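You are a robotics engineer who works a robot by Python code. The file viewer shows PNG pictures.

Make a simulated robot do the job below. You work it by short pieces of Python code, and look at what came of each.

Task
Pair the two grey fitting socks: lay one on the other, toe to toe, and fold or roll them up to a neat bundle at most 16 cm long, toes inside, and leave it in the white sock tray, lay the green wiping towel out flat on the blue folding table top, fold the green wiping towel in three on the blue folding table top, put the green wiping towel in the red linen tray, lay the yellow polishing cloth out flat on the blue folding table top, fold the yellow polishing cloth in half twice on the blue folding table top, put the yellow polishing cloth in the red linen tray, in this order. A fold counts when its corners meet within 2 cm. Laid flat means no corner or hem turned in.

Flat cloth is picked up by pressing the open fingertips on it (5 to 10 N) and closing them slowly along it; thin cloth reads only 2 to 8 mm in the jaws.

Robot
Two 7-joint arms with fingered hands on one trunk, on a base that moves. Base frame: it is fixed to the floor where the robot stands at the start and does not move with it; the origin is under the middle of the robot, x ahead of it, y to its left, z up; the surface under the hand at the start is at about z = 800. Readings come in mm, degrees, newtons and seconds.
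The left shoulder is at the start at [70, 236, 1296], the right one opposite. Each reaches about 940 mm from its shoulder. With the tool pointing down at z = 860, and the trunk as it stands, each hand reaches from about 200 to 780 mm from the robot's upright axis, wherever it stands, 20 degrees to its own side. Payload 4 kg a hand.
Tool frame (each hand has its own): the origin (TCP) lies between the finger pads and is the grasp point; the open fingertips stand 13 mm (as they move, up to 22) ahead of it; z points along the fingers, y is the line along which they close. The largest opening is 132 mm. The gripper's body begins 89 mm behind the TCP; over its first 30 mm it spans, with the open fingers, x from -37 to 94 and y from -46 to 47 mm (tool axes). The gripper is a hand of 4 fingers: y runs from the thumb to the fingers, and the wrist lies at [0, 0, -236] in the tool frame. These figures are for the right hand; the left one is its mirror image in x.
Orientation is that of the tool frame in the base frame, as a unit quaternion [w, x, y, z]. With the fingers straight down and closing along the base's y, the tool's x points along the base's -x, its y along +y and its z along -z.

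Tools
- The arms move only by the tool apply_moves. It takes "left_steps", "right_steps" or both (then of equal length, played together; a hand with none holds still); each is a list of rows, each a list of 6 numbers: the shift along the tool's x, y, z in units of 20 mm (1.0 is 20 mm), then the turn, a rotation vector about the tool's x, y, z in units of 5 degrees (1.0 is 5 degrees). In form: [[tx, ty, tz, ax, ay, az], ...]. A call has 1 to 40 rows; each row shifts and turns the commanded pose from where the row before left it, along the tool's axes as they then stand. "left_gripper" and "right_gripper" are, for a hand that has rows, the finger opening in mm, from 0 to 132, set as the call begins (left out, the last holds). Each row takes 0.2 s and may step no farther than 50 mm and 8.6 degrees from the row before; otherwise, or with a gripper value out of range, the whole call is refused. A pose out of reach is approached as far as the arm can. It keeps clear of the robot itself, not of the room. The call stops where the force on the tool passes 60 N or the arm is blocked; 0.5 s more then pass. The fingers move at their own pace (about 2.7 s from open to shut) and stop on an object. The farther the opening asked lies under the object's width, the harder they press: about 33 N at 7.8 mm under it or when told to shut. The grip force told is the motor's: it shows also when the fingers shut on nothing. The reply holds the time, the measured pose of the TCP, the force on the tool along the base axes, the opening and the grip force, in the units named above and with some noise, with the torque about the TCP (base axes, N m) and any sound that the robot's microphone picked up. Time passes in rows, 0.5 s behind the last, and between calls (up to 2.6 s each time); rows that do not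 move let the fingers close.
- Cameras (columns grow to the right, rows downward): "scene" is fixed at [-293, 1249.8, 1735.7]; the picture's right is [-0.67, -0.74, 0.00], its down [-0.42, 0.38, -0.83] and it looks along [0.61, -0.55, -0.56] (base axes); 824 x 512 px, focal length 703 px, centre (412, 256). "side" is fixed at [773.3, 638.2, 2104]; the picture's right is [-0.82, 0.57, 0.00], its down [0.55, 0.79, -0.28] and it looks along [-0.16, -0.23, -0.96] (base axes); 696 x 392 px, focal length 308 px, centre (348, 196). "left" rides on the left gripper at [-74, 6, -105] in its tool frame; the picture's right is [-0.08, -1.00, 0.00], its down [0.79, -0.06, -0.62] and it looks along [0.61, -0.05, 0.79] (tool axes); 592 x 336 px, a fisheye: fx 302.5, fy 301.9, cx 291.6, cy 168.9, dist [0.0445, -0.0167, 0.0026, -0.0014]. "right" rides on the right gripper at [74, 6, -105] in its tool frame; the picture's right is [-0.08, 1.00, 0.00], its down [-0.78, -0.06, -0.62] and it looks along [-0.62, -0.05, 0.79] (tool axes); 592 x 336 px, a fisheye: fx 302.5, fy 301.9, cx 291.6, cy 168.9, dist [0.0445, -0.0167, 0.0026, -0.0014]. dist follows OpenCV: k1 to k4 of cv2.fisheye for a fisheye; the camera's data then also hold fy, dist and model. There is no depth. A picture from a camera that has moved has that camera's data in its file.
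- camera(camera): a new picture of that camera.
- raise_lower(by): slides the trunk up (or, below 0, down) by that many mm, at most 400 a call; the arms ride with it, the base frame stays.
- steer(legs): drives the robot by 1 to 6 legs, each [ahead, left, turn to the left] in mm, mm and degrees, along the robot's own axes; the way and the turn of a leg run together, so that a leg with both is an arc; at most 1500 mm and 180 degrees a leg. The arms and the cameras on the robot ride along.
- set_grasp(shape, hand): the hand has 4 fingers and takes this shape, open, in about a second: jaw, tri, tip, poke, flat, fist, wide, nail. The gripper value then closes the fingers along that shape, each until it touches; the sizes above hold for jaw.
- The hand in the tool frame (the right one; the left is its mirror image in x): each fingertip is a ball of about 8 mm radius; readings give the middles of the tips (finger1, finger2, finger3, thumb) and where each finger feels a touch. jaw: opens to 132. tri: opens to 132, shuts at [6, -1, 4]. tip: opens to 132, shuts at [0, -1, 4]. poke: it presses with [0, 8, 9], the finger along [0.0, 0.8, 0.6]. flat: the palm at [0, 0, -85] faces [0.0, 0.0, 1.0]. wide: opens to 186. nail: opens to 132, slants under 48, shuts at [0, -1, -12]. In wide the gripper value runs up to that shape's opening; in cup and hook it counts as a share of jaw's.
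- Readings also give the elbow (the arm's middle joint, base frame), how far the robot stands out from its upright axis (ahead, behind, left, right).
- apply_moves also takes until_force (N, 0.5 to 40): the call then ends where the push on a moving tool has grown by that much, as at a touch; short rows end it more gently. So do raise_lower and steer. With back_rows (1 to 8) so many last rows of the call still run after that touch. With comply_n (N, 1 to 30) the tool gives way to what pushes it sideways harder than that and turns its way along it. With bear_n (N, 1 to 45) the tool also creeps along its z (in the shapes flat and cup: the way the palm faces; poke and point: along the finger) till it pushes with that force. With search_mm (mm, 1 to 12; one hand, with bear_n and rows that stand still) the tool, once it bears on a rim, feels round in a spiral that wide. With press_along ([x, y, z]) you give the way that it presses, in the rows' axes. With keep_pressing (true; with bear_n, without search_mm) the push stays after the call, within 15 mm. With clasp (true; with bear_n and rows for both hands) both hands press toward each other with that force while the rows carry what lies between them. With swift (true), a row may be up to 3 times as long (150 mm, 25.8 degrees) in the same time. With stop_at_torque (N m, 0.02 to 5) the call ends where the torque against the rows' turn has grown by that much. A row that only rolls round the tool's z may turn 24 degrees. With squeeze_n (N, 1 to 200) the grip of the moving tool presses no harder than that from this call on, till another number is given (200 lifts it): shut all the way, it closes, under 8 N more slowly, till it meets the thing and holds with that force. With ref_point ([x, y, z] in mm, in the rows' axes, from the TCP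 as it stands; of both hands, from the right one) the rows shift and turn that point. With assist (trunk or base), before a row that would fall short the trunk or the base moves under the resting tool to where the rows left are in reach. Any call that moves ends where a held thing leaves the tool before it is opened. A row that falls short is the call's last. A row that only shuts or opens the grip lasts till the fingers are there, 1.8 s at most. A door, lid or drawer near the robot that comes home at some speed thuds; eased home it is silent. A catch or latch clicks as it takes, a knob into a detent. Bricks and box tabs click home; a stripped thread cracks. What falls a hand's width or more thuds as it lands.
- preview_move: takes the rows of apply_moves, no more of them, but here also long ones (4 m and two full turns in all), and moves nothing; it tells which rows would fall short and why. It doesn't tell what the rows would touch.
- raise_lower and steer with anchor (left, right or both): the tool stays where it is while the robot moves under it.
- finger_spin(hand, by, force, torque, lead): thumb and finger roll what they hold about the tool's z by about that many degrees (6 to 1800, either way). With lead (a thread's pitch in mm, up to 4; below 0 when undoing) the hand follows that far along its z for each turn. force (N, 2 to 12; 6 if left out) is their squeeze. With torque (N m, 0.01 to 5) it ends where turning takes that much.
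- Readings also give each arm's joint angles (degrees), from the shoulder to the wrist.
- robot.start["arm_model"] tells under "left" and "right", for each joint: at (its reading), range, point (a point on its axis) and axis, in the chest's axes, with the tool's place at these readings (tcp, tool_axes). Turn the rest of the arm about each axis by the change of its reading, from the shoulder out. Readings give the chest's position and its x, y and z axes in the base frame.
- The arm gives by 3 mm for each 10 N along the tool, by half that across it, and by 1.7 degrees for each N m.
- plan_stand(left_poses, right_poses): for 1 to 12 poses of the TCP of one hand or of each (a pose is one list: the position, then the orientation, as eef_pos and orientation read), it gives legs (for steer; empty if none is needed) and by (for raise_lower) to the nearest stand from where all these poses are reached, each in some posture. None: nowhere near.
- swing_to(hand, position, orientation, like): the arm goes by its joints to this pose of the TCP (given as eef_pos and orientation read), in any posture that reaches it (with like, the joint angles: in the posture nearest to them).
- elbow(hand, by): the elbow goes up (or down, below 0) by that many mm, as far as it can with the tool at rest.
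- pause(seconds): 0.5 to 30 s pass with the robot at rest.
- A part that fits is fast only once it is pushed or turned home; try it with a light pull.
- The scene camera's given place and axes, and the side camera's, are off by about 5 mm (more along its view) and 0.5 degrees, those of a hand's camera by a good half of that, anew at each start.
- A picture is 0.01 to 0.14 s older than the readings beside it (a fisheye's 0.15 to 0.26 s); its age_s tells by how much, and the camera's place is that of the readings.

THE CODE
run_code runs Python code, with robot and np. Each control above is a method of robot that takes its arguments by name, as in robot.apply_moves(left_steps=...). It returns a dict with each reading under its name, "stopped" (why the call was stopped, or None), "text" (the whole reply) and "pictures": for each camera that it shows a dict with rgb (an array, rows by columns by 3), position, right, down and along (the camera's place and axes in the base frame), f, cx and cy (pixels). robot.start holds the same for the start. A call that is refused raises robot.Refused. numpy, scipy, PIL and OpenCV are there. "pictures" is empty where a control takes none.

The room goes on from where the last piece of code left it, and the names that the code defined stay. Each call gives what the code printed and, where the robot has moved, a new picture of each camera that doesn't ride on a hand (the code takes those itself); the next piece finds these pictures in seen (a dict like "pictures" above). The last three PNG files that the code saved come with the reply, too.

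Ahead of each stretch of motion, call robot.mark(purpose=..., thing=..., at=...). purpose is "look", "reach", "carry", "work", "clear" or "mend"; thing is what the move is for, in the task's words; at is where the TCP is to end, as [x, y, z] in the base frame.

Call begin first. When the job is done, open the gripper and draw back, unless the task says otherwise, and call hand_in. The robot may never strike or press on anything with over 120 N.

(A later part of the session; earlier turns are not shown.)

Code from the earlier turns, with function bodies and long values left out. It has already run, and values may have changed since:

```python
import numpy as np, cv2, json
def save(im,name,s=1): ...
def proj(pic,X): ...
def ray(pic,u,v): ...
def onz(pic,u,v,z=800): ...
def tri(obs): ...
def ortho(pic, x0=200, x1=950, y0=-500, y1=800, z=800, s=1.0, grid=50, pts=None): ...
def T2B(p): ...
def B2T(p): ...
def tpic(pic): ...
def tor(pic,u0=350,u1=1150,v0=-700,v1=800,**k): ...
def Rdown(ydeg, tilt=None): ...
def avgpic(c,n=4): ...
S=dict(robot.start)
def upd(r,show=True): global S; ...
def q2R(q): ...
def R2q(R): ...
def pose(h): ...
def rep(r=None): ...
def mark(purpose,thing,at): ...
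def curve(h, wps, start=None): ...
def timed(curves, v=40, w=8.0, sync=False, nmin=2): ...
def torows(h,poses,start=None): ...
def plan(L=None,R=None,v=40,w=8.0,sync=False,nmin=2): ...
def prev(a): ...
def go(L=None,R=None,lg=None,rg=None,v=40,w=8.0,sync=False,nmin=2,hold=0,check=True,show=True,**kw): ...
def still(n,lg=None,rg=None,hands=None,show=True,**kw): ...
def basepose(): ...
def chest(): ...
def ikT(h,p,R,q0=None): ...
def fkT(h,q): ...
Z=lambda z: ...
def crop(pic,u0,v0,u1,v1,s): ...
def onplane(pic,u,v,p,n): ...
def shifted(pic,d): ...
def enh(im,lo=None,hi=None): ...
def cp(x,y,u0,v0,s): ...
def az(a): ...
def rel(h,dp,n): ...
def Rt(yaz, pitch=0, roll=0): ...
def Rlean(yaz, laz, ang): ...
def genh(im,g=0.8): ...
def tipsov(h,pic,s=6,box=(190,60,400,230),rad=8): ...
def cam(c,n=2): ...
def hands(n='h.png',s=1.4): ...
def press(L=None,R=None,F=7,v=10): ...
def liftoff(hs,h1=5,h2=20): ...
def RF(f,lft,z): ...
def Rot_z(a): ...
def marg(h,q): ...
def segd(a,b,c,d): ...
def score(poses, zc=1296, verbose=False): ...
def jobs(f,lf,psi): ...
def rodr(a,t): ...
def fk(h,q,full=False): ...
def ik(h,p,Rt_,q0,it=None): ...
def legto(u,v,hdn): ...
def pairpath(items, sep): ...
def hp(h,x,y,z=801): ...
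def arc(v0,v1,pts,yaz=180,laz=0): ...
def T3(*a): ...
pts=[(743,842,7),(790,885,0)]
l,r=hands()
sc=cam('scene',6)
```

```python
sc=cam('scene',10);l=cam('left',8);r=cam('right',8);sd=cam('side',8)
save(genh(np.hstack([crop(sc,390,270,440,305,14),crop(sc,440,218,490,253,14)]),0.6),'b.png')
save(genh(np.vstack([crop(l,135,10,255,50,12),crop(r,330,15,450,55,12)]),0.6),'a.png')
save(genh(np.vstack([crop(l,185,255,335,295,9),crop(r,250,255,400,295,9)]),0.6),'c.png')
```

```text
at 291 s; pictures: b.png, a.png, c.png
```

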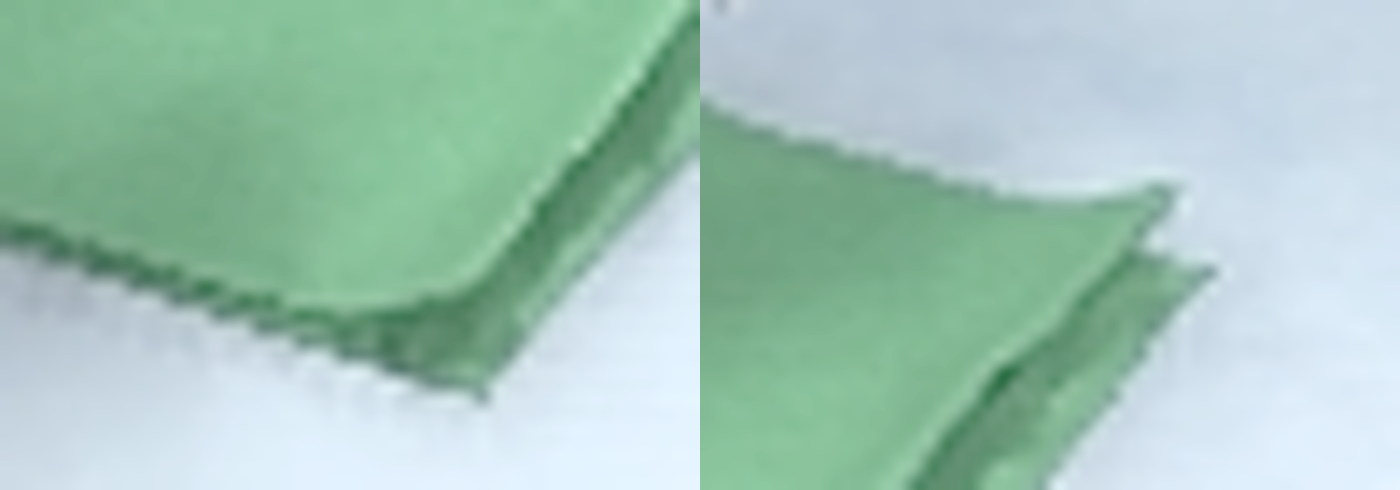

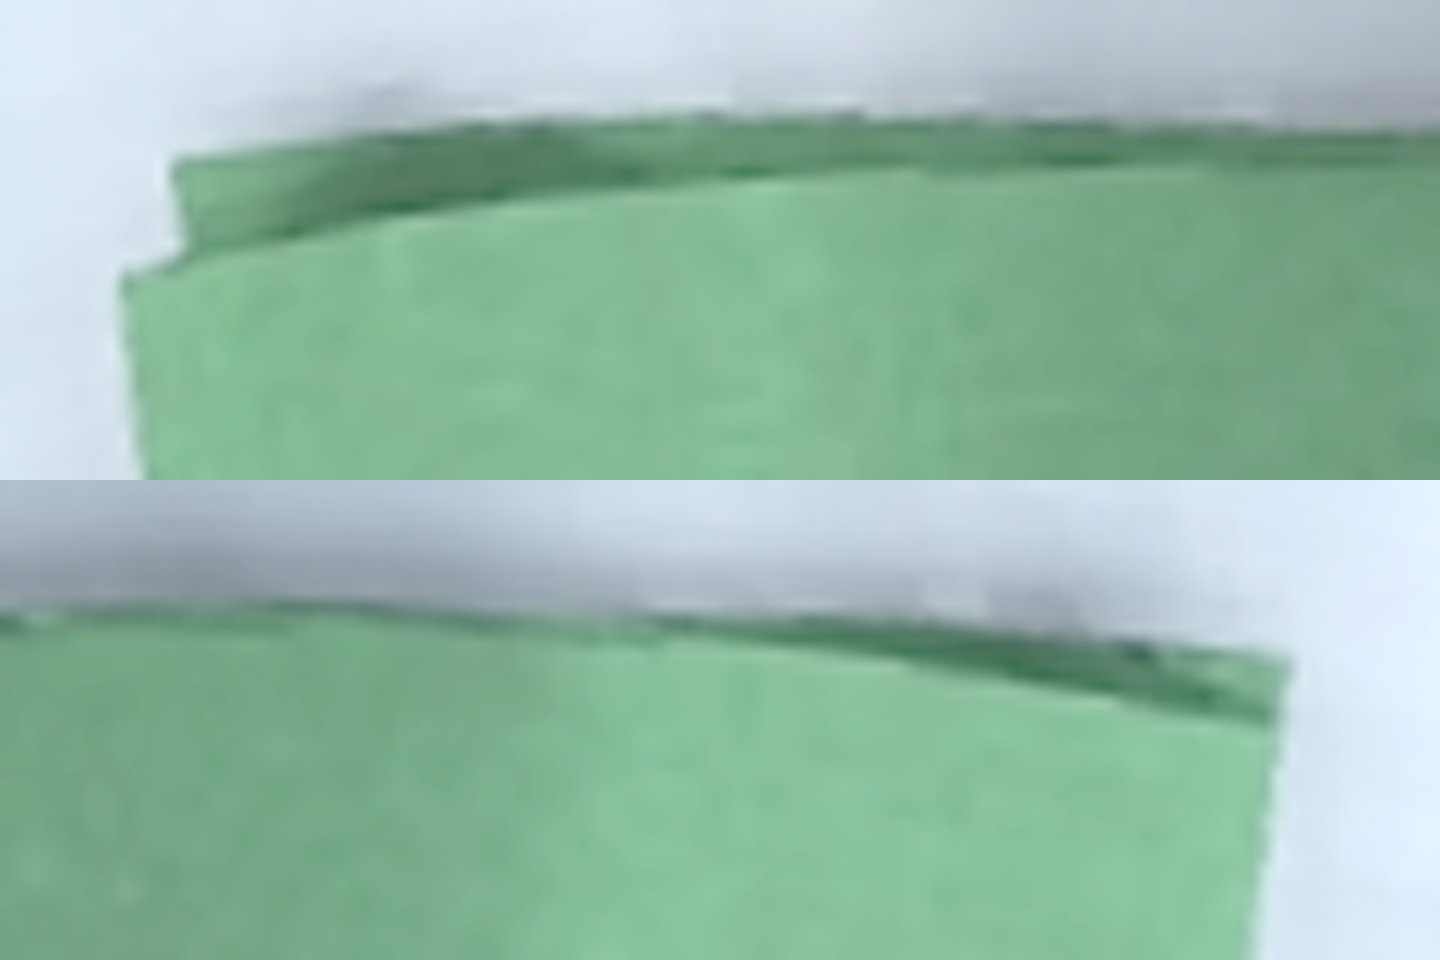

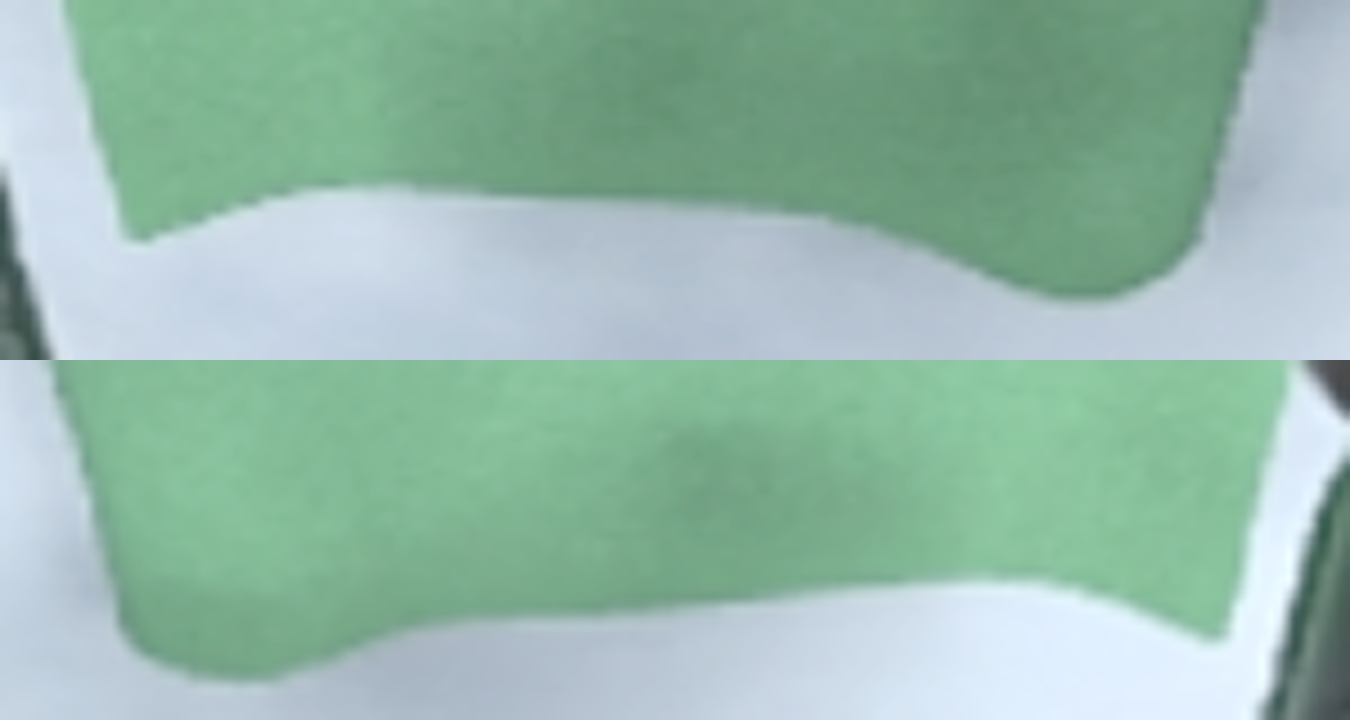

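```python
Lc=T3((l,*cp(122,275,135,10,12)),(r,*cp(1222,640-360,250,255,9)));Lb=onz(tpic(l),*cp(172,160,135,10,12),803)
Rc=T3((r,*cp(1278,728-480,330,15,12)),(l,*cp(135,242,185,255,9)));Rb=onz(tpic(r),*cp(1295,660-480,330,15,12),803)
print(Lc,Lb,np.linalg.norm(Lc-Lb));print(Rc,Rb,np.linalg.norm(Rc-Rb))
print('with scene L',T3((l,*cp(122,275,135,10,12)),(sc,*cp(487,290,390,270,14))),T3((l,*cp(172,160,135,10,12)),(sc,*cp(492,402,390,270,14))))
print('with scene R',T3((r,*cp(1278,728-480,330,15,12)),(sc,*cp(1183-700,185,440,218,14))),T3((r,*cp(1295,660-480,330,15,12)),(sc,*cp(1222-700,268,440,218,14))))
# scene only: vertical offsets
for a,b in [((487,290,390,270),(492,402,390,270)),((483,185,440,218),(522,268,440,218))]:
    pb=onz(tpic(sc),*cp(*b,14),803); print(onplane(tpic(sc),*cp(*a,14),pb,np.array([0,1.,0]))-pb)
```

```text
[701.2 204.1 819.6] [695.64961843 206.60763879 803.        ] 17.682052705007486
[701.9 -66.5 817.5] [695.3640949  -66.98522722 803.        ] 15.912369432576757
with scene L [696.8 201.6 816.8] [693.  205.  799.5]
with scene R [700.  -68.  817.8] [692.1 -68.4 802.7]
[ 1.1034036   0.         21.26352582]
[ 8.23733126  0.         14.72397239]
at 291 s; pictures: none, as the robot has not moved
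```

```python
mark('work','green wiping towel',(726,182,822))
pts=[(748,856,6),(736,837,8),(726,823,8)]
go(L=arc(172,182,pts[:2]),R=arc(-35,-44,pts[:2]),v=16,w=6,sync=True,show=False)
go(L=arc(182,182,pts[2:]),R=arc(-44,-44,pts[2:]),v=4,w=6,sync=True,show=False)
for i in range(3):
    still(3,hands=['left','right'],bear_n=4,show=False)
    if min(S['left_contact_force'][2],S['right_contact_force'][2])>2.5: break
rep()
l,r=hands('h0.png')
mark('clear','green wiping towel',(790,170,885))
pts=[(727,842,7),(790,885,0)]
go(L=arc(182,170,pts),R=arc(-44,-35,pts),v=18,sync=True,hold=2)
sc=cam('scene',10);l=cam('left',8);r=cam('right',8)
save(genh(np.hstack([crop(sc,390,270,440,305,14),crop(sc,440,218,490,253,14)]),0.6),'b.png')
save(genh(np.vstack([crop(l,135,10,255,50,12),crop(r,330,15,450,55,12)]),0.6),'a.png')
```

```text
left [724.1 181.8 820.1] yaz 180.2 z [ 0.14  0.   -0.99] F [-0.4 -0.4  2.7] open 40.1 grip 0.1 q [85, 27, -113, 97, -62, -15, -21]
  right [726.7 -43.8 819.8] yaz 180.0 z [ 0.14  0.   -0.99] F [-0.6 -0.6  3.8] open 40.7 grip 0.1 q [86, 23, -114, 96, -63, -14, -18]
t 296.9 stopped: None
   > left_mean force: [-0.18, 0.63, -0.03]
   > right_mean force: [-0.27, 0.15, -0.05]
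   > left joints allow a turn about the tool's z of: [160.0, -210.0]
   > right joints allow a turn about the tool's z of: [200.0, -160.0]
   > stops so far: 1, the hardest at 92 N
  left [791.6 169.6 884.1] yaz 179.7 z [-0. -0. -1.] F [ 0.4  0.2 -0.2] open 40.4 grip 0.1 q [91, 19, -109, 77, -71, 5, -32]
  right [790.2 -36.6 885.6] yaz 180.0 z [ 0. -0. -1.] F [ 0.4 -0.5  0.9] open 40.7 grip 0.1 q [91, 16, -110, 77, -71, 5, -28]
at 297 s; pictures: scene, side, h0.png, b.png, a.png
```

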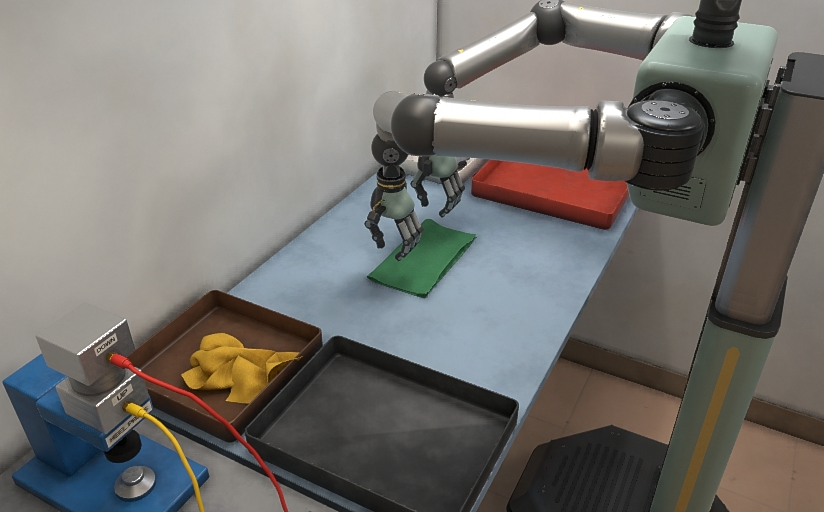

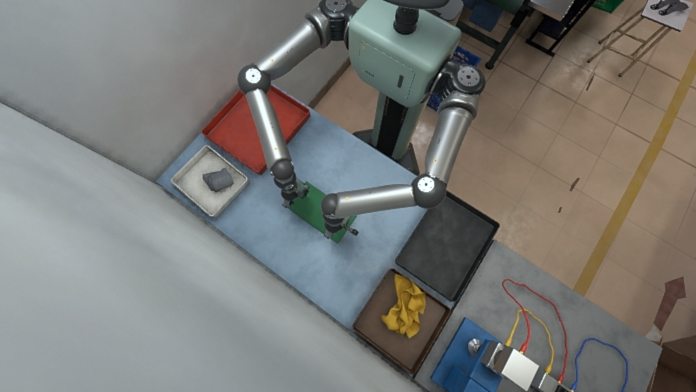

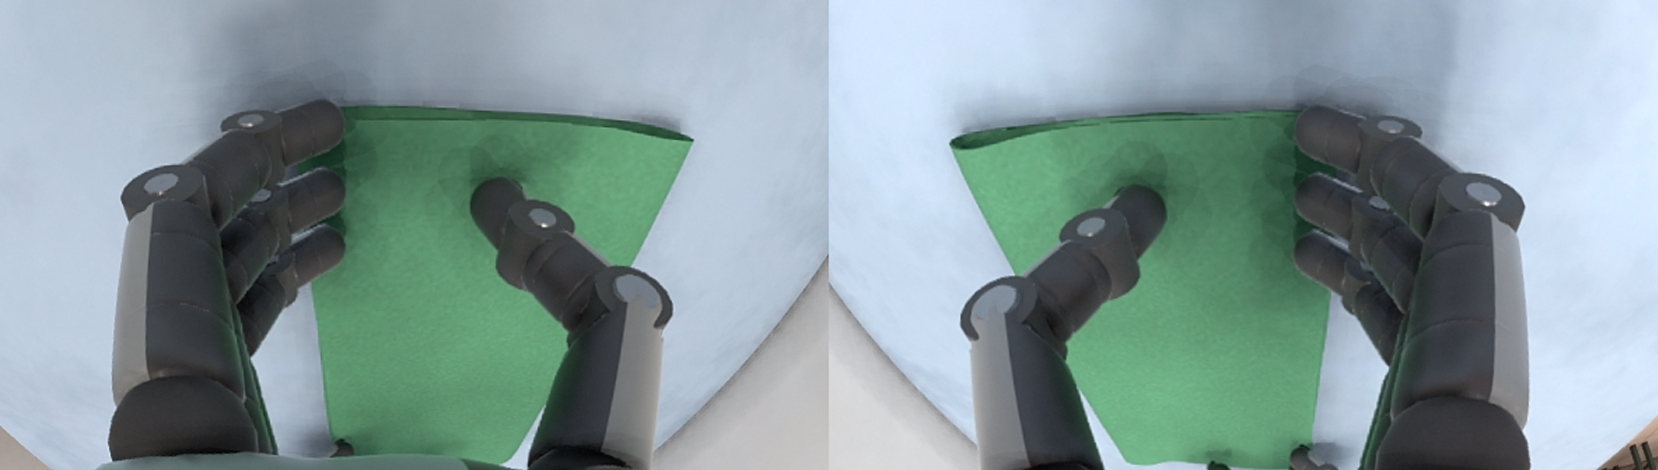

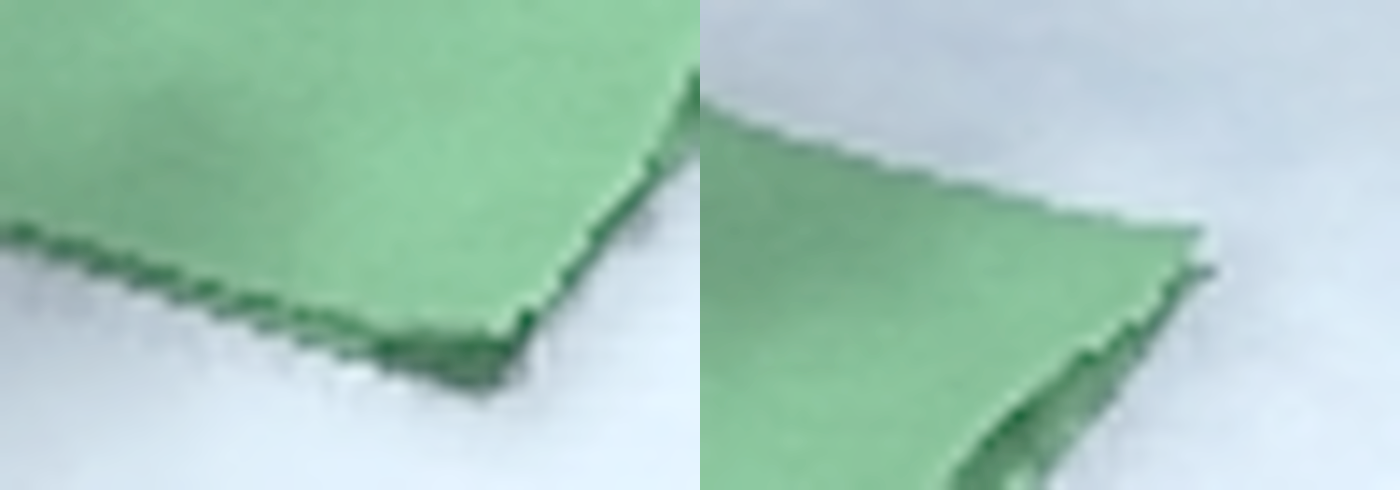

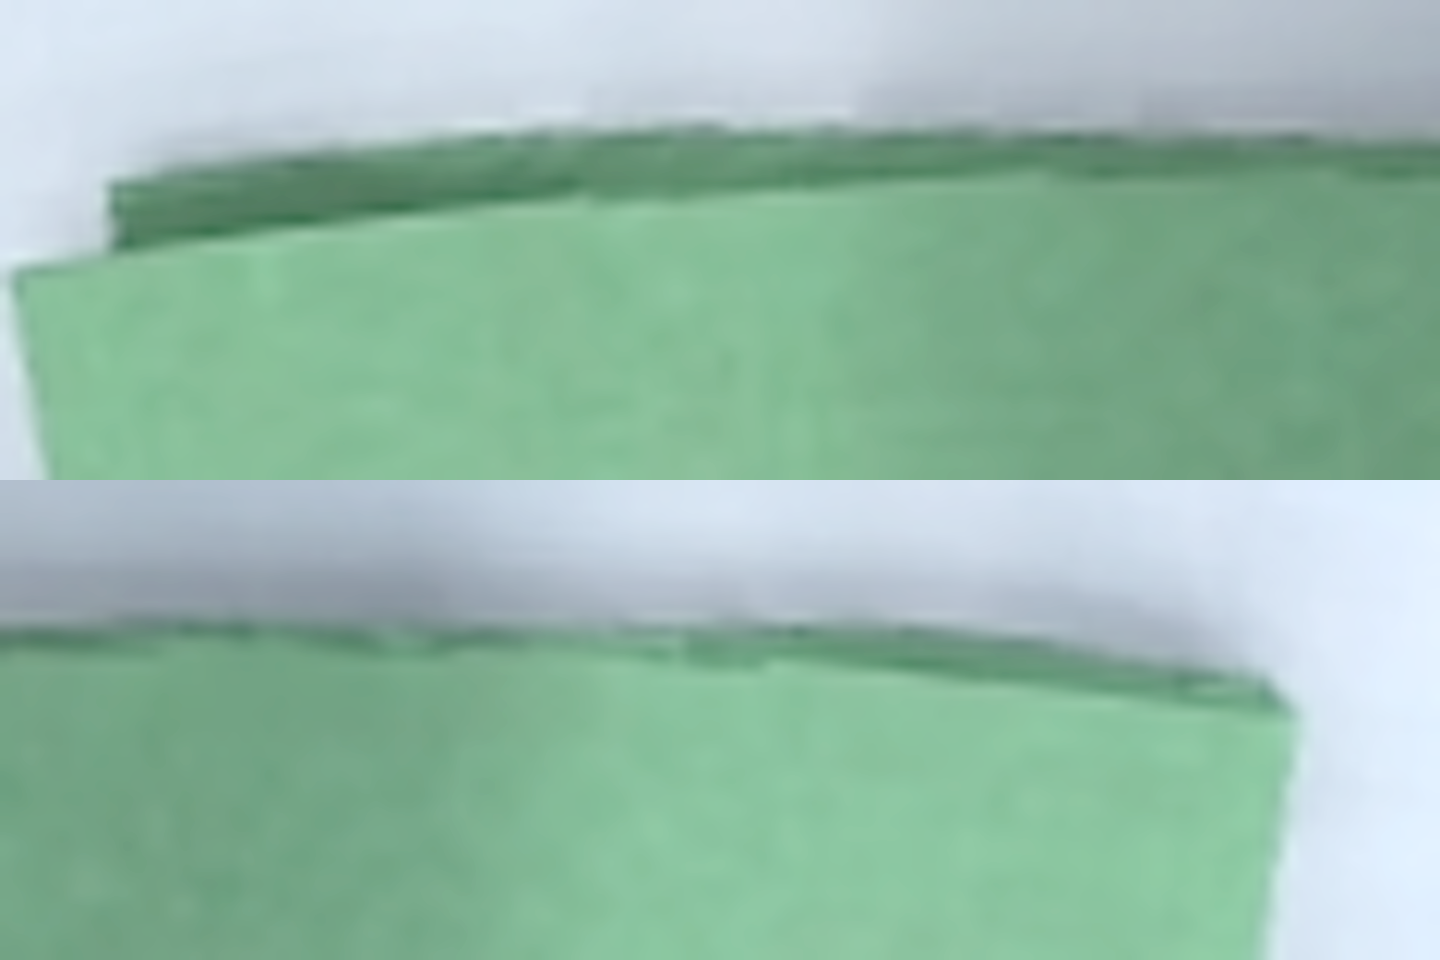

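```python
sd=cam('side',8)
save(genh(tor(sd,350,1100,-680,300,s=1.2,z=853),0.8),'a.png')
save(genh(tor(sc,350,1100,-680,300,s=1.2,z=853),0.8),'b.png')
print({k:S[k] for k in S if 'stand' in k or 'elbow' in k or 'chest' in k or 'base' in k})
```

```text
{'left_elbow': [445.0, 559.8, 1283.6], 'right_elbow': [663.5, -23.0, 1291.9], 'stands out': [659.0, 288.0, 399.0, 384.0], 'chest position': [176.4, 122.2, 1292.0], 'chest axes': [[0.9373, 0.3485, -0.0045], [-0.3485, 0.9373, -0.0001], [0.0042, 0.0016, 1.0]]}
at 297 s; pictures: a.png, b.png
```

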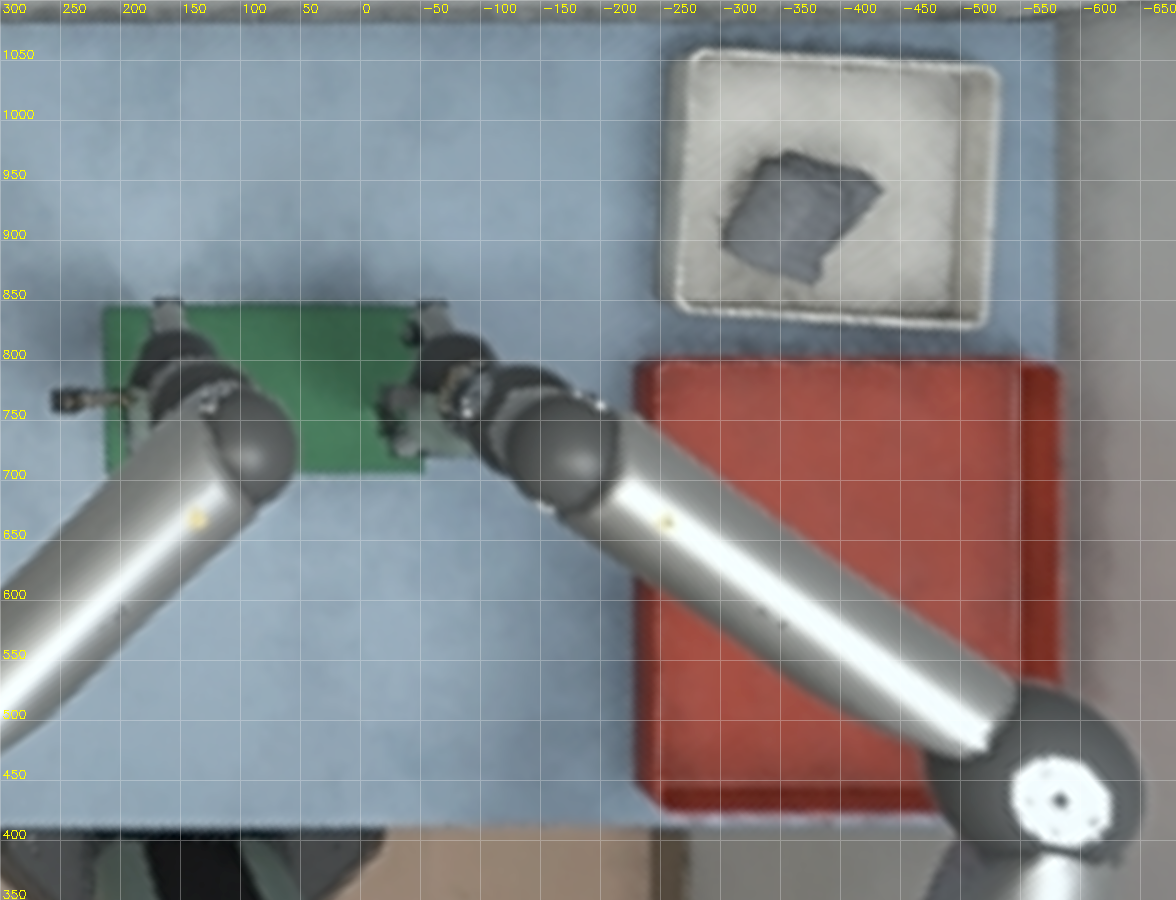

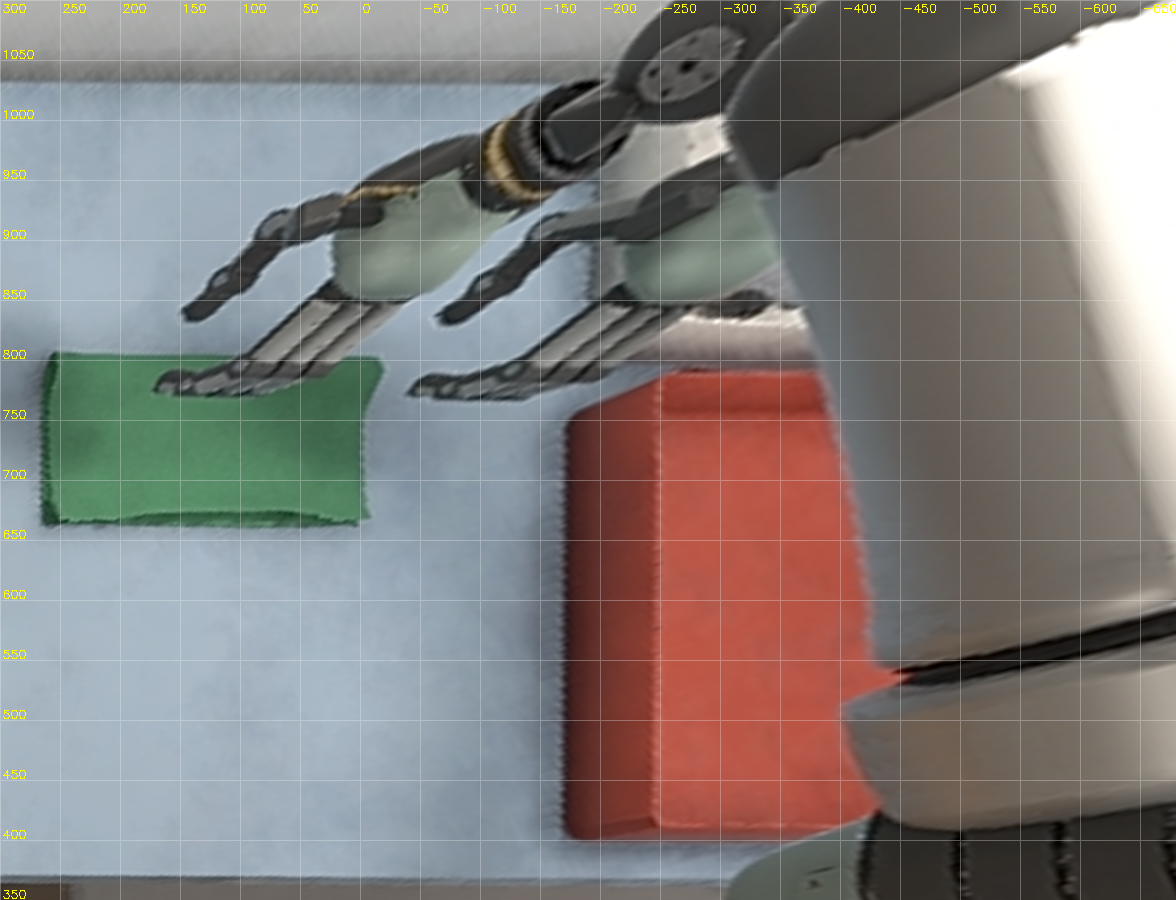

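```python
def standscore(bu,bv,hd,items,zc=1296,verbose=False):
    Rz=Rot_z(-hd);poses=[]
    for (pL,RL),(pR,RR) in items:
        poses.append(((Rz@(np.array(pL,float)-[bu,bv,0]),Rz@RL),(Rz@(np.array(pR,float)-[bu,bv,0]),Rz@RR)))
    s=score(poses,zc,verbose)
    ev=[]
    for pp in poses:
        q,e,ea=ik('right',pp[1][0]-[0,0,zc],pp[1][1],[90,20,-115,90,-60,0,0.]);_,_,pts,_=fk('right',q,True)
        ev.append((Rz.T@pts[3])[1]+bv)
    return round(s,1),round(min(ev))
R90=Rdown(90)
items=[(((711,v,z),R90),((505,v,z),R90)) for v,z in [(-275,990),(-290,920),(-400,820)]]
for hd in (-40,-50,-60,-70):
    for bv in (80,30,-20):
        print(hd,bv,[standscore(bu,bv,hd,items) for bu in (150,200)])
```

```text
-40 80 [(np.float64(-46.8), -424), (np.float64(-33.1), -452)]
-40 30 [(np.float64(-21.9), -468), (np.float64(-8.4), -494)]
-40 -20 [(np.float64(-1.5), -506), (np.float64(7.0), -532)]
-50 80 [(np.float64(-21.4), -375), (np.float64(-8.8), -413)]
-50 30 [(np.float64(-2.1), -424), (np.float64(7.4), -458)]
-50 -20 [(np.float64(10.4), -466), (np.float64(12.3), -498)]
-60 80 [(np.float64(-2.3), -328), (np.float64(6.5), -362)]
-60 30 [(np.float64(4.9), -366), (np.float64(12.4), -413)]
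-60 -20 [(np.float64(1.4), -415), (np.float64(8.4), -457)]
-70 80 [(np.float64(-19.6), -295), (np.float64(-3.6), -317)]
-70 30 [(np.float64(-18.2), -345), (np.float64(0.7), -359)]
-70 -20 [(np.float64(-21.1), -395), (np.float64(-2.0), -407)]
at 297 s; pictures: none, as the robot has not moved
```

```python
l,r=hands()
save(genh(tor(l,660,880,60,240,s=4,z=808),0.7),'a.png')
save(genh(tor(r,660,880,-110,70,s=4,z=808),0.7),'b.png')
```

```text
at 297 s; pictures: h.png, a.png, b.png
```

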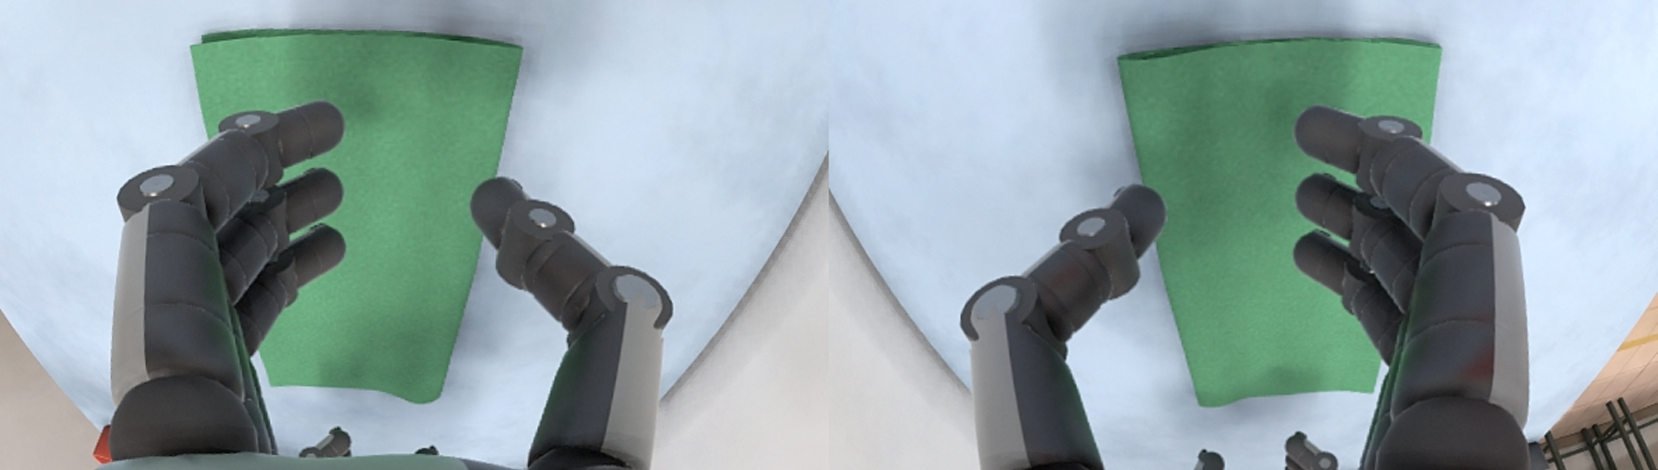

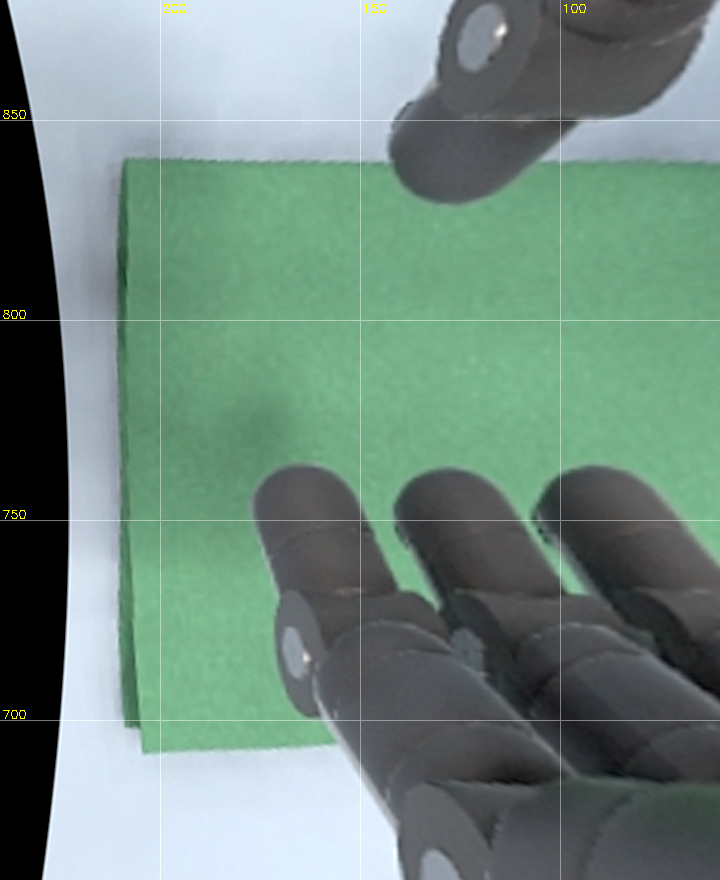

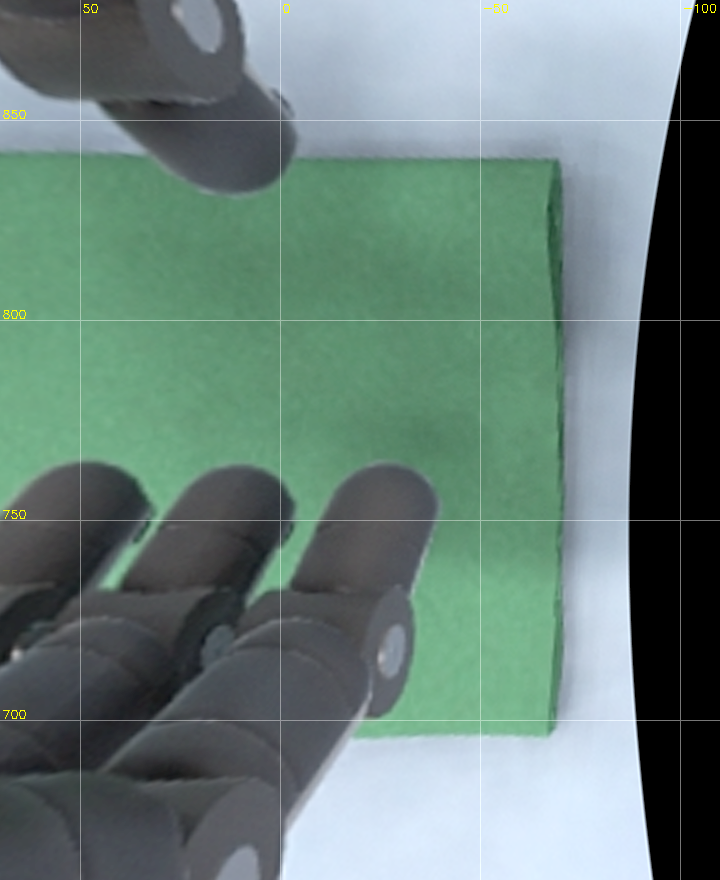

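```python
mark('reach','green wiping towel',(795,174,819))
go(L=[((795,174,832),Rdown(180))],R=[((795,-36,832),Rdown(180))],v=18,show=False)
press(L=(795,174,821),R=(795,-36,821),F=7)
still(10,lg=0,rg=0,bear_n=7,squeeze_n=7)
l,r=hands()
sc=cam('scene',6);save(crop(sc,330,190,500,320,6),'b.png')
```

```text
t 300.3 stopped: None
   > left_mean force: [0.13, 0.6, 3.74]
   > right_mean force: [0.37, -0.44, 2.98]
   > left joints allow a turn about the tool's z of: [150.0, -220.0]
   > right joints allow a turn about the tool's z of: [220.0, -160.0]
   > stops so far: 1, the hardest at 92 N
  left [794.6 175.  818.1] yaz 180.2 z [ 0. -0. -1.] F [-0.   0.8  5.3] open 40.7 grip 0.1 q [84, 16, -112, 70, -66, 3, -35]
  right [796.5 -36.2 817.2] yaz 180.0 z [ 0.  0. -1.] F [ 0.7 -0.4  6.5] open 40.6 grip 0.0 q [85, 12, -113, 68, -66, 4, -32]
left torque in tool axes [ 0.19 -0.    0.02]
right torque in tool axes [0.05 0.03 0.02]
t 302.8 stopped: None
   > left_mean force: [0.3, -0.19, 7.7]
   > right_mean force: [-0.47, -0.12, 7.45]
   > left joints allow a turn about the tool's z of: [150.0, -220.0]
   > right joints allow a turn about the tool's z of: [220.0, -160.0]
   > stops so far: 1, the hardest at 92 N
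  left [793.  173.7 819.8] yaz 180.1 z [-0.  0. -1.] F [-2.6  0.3  9.1] open 2.3 grip 5.2 q [85, 16, -112, 70, -66, 3, -35]
  right [796.5 -33.4 818.1] yaz 180.2 z [ 0.  0. -1.] F [-1.   0.6  5.8] open 5.1 grip 7.3 q [85, 12, -113, 68, -66, 4, -32]
at 303 s; pictures: scene, side, h.png, b.png
```

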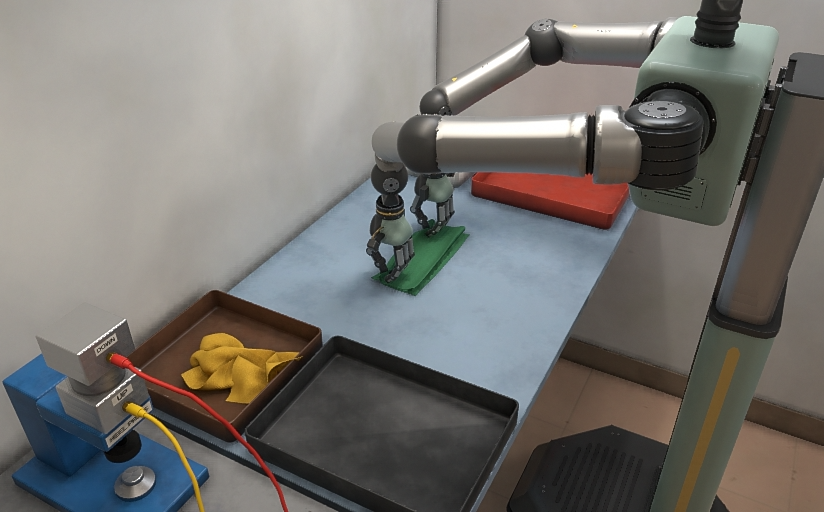

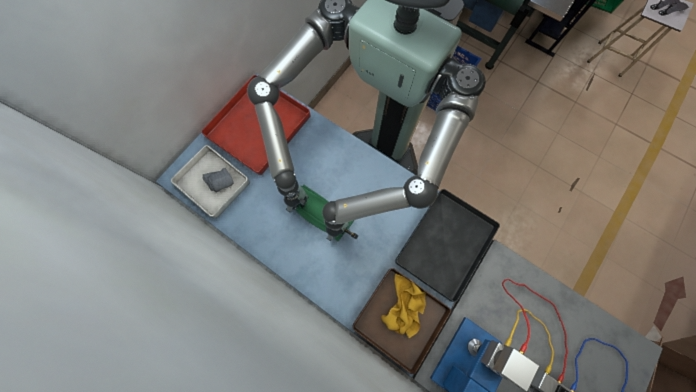

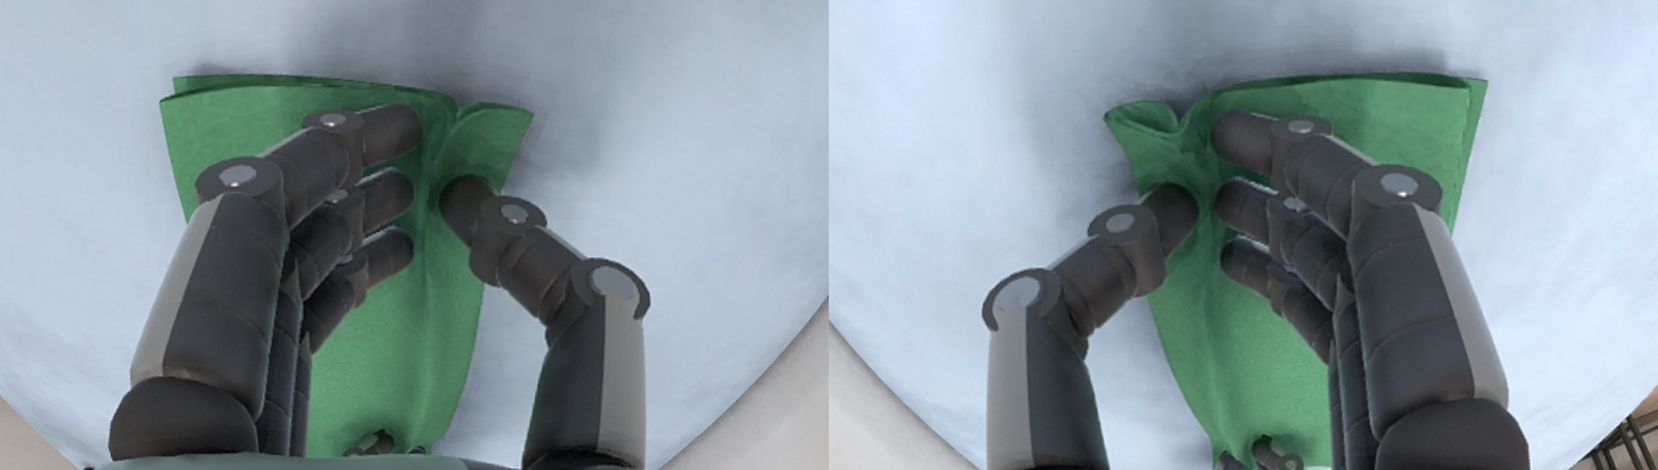

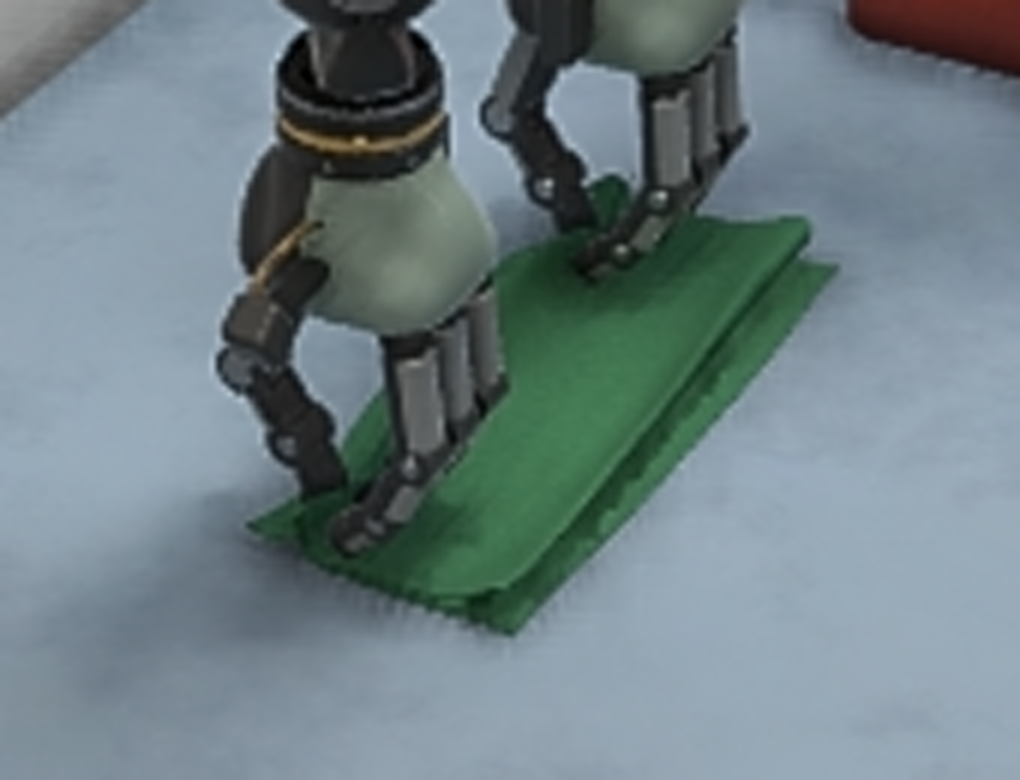

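```python
still(4,lg=0,rg=0,bear_n=7,squeeze_n=14)
mark('carry','green wiping towel',(780,174,880))
liftoff(['left','right'])
go(L=[((775,174,880),Rdown(180))],R=[((776,-34,880),Rdown(180))],v=12,sync=True)
l,r=hands()
sc=cam('scene',6);save(crop(sc,330,170,500,320,6),'b.png')
```

```text
t 304.0 stopped: None
   > left_mean force: [-0.38, -0.38, 7.33]
   > right_mean force: [-0.79, 1.0, 7.02]
   > left joints allow a turn about the tool's z of: [150.0, -220.0]
   > right joints allow a turn about the tool's z of: [220.0, -160.0]
   > stops so far: 1, the hardest at 92 N
  left [793.6 173.7 817.5] yaz 180.1 z [ 0.  0. -1.] F [-0.1 -0.5  6.7] open 3.5 grip 14.2 q [85, 16, -112, 70, -66, 3, -35]
  right [796.8 -33.3 818. ] yaz 180.2 z [ 0.01 -0.   -1.  ] F [-0.3  0.9  8. ] open 3.0 grip 14.2 q [85, 12, -113, 68, -66, 4, -32]
t 306.7 stopped: None
   > left joints allow a turn about the tool's z of: [160.0, -210.0]
   > right joints allow a turn about the tool's z of: [210.0, -160.0]
   > stops so far: 1, the hardest at 92 N
  left [793.5 174.2 841.8] yaz 180.1 z [-0.  0. -1.] F [-0.5 -0.9 -0.2] open 2.7 grip 14.1 q [87, 17, -111, 73, -68, 3, -34]
  right [795.  -36.  840.4] yaz 180.0 z [ 0. -0. -1.] F [0.4 1.1 0.2] open 1.5 grip 14.3 q [87, 14, -112, 71, -68, 4, -31]
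t 308.1 stopped: None
   > left joints allow a turn about the tool's z of: [160.0, -200.0]
   > right joints allow a turn about the tool's z of: [200.0, -160.0]
   > stops so far: 1, the hardest at 92 N
  left [776.3 175.7 880.7] yaz 180.1 z [-0.  0. -1.] F [ 0.1 -1.5 -0.1] open 2.7 grip 14.4 q [90, 21, -108, 81, -72, 2, -29]
  right [774.9 -33.1 878.8] yaz 180.0 z [ 0. -0. -1.] F [ 0.8  0.7 -1.1] open 1.5 grip 14.4 q [90, 17, -109, 80, -72, 3, -26]
at 308 s; pictures: scene, side, h.png, b.png
```

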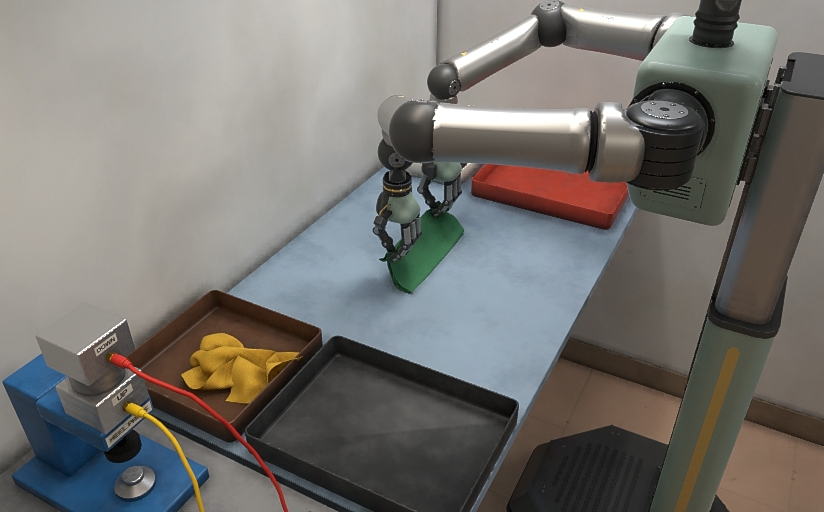

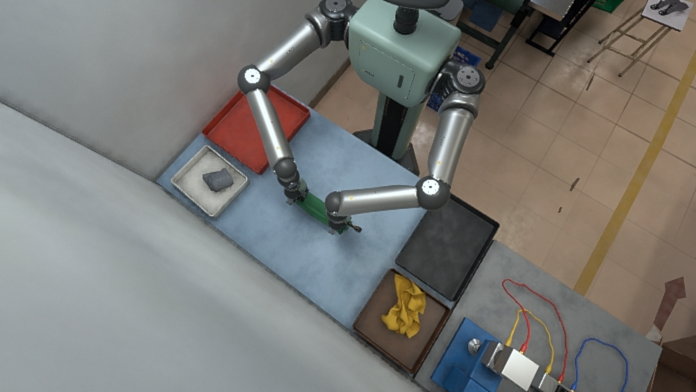

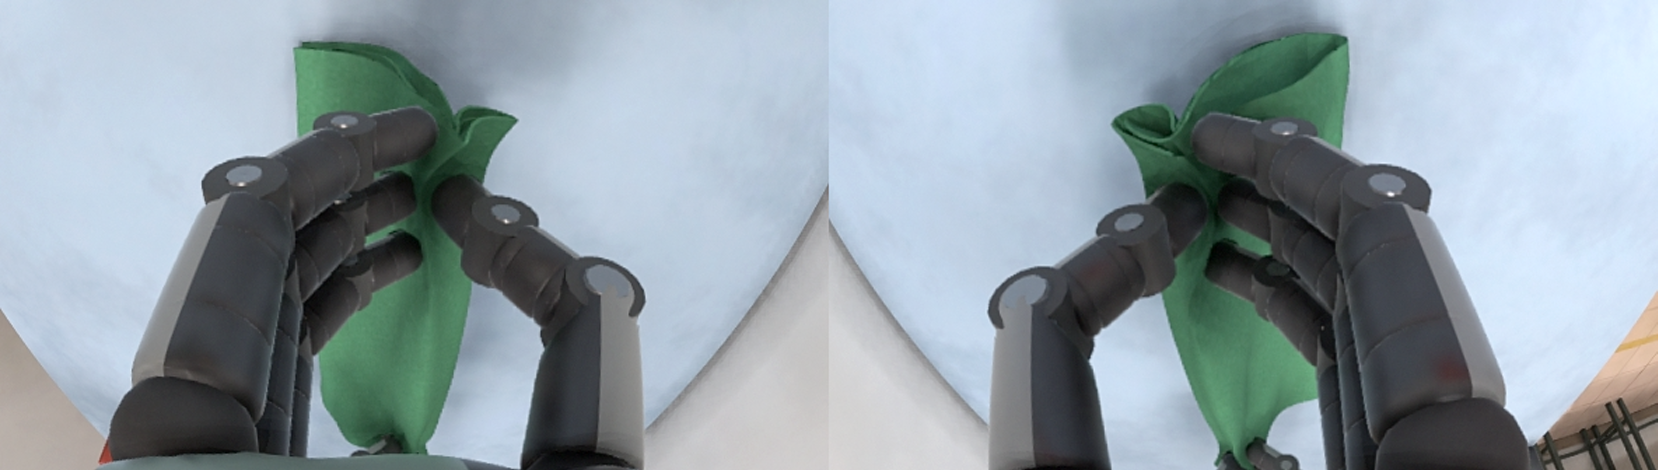

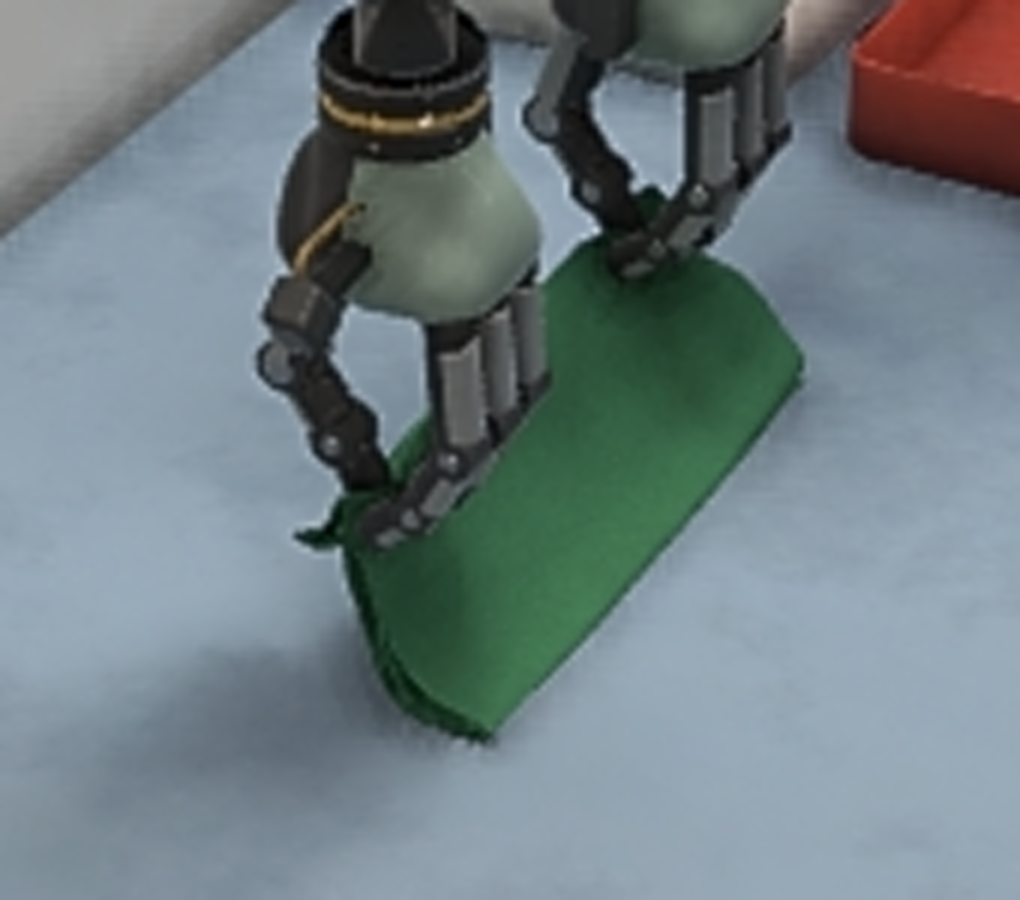

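```python
mark('carry','green wiping towel',(711,-310,990))
c=RF(488,156,990);b,hd=basepose()
L,R=pairpath([(765,80,925,88,Rdown(178),Rdown(178)),(730,140,975,72,Rdown(162),Rdown(162)),(c[0],c[1],990,55+hd,Rdown(145+hd),Rdown(145+hd))],207)
go(L=L,R=R,v=25,w=5,sync=True)
eR=B2T(S['right_elbow'])-[b[0],b[1],0];print('elbow robot frame',eR,'after turn',Rot_z(-55)@eR+[200,0,0])
print(legto(200,0,-55))
```

```text
t 311.1 stopped: None
   > left joints allow a turn about the tool's z of: [110.0, -240.0]
   > right joints allow a turn about the tool's z of: [130.0, -230.0]
   > stops so far: 1, the hardest at 92 N
  left [748.8 297.5 985.8] yaz 145.5 z [ 0.   -0.01 -1.  ] F [-0.5 -0.3  0. ] open 2.3 grip 14.1 q [111, 39, -120, 100, -71, 14, -66]
  right [632.5 127.8 991.3] yaz 145.8 z [-0.01  0.   -1.  ] F [ 0.7  0.7 -0.5] open 0.8 grip 14.3 q [109, -1, -108, 100, -68, 16, 46]
elbow robot frame [ 405.12296382 -194.99227573 1398.        ] after turn [ 272.64066458 -443.70027863 1398.        ]
[21.905250002858537, -50.02857379532075, -55.5]
at 311 s; pictures: scene, side
```

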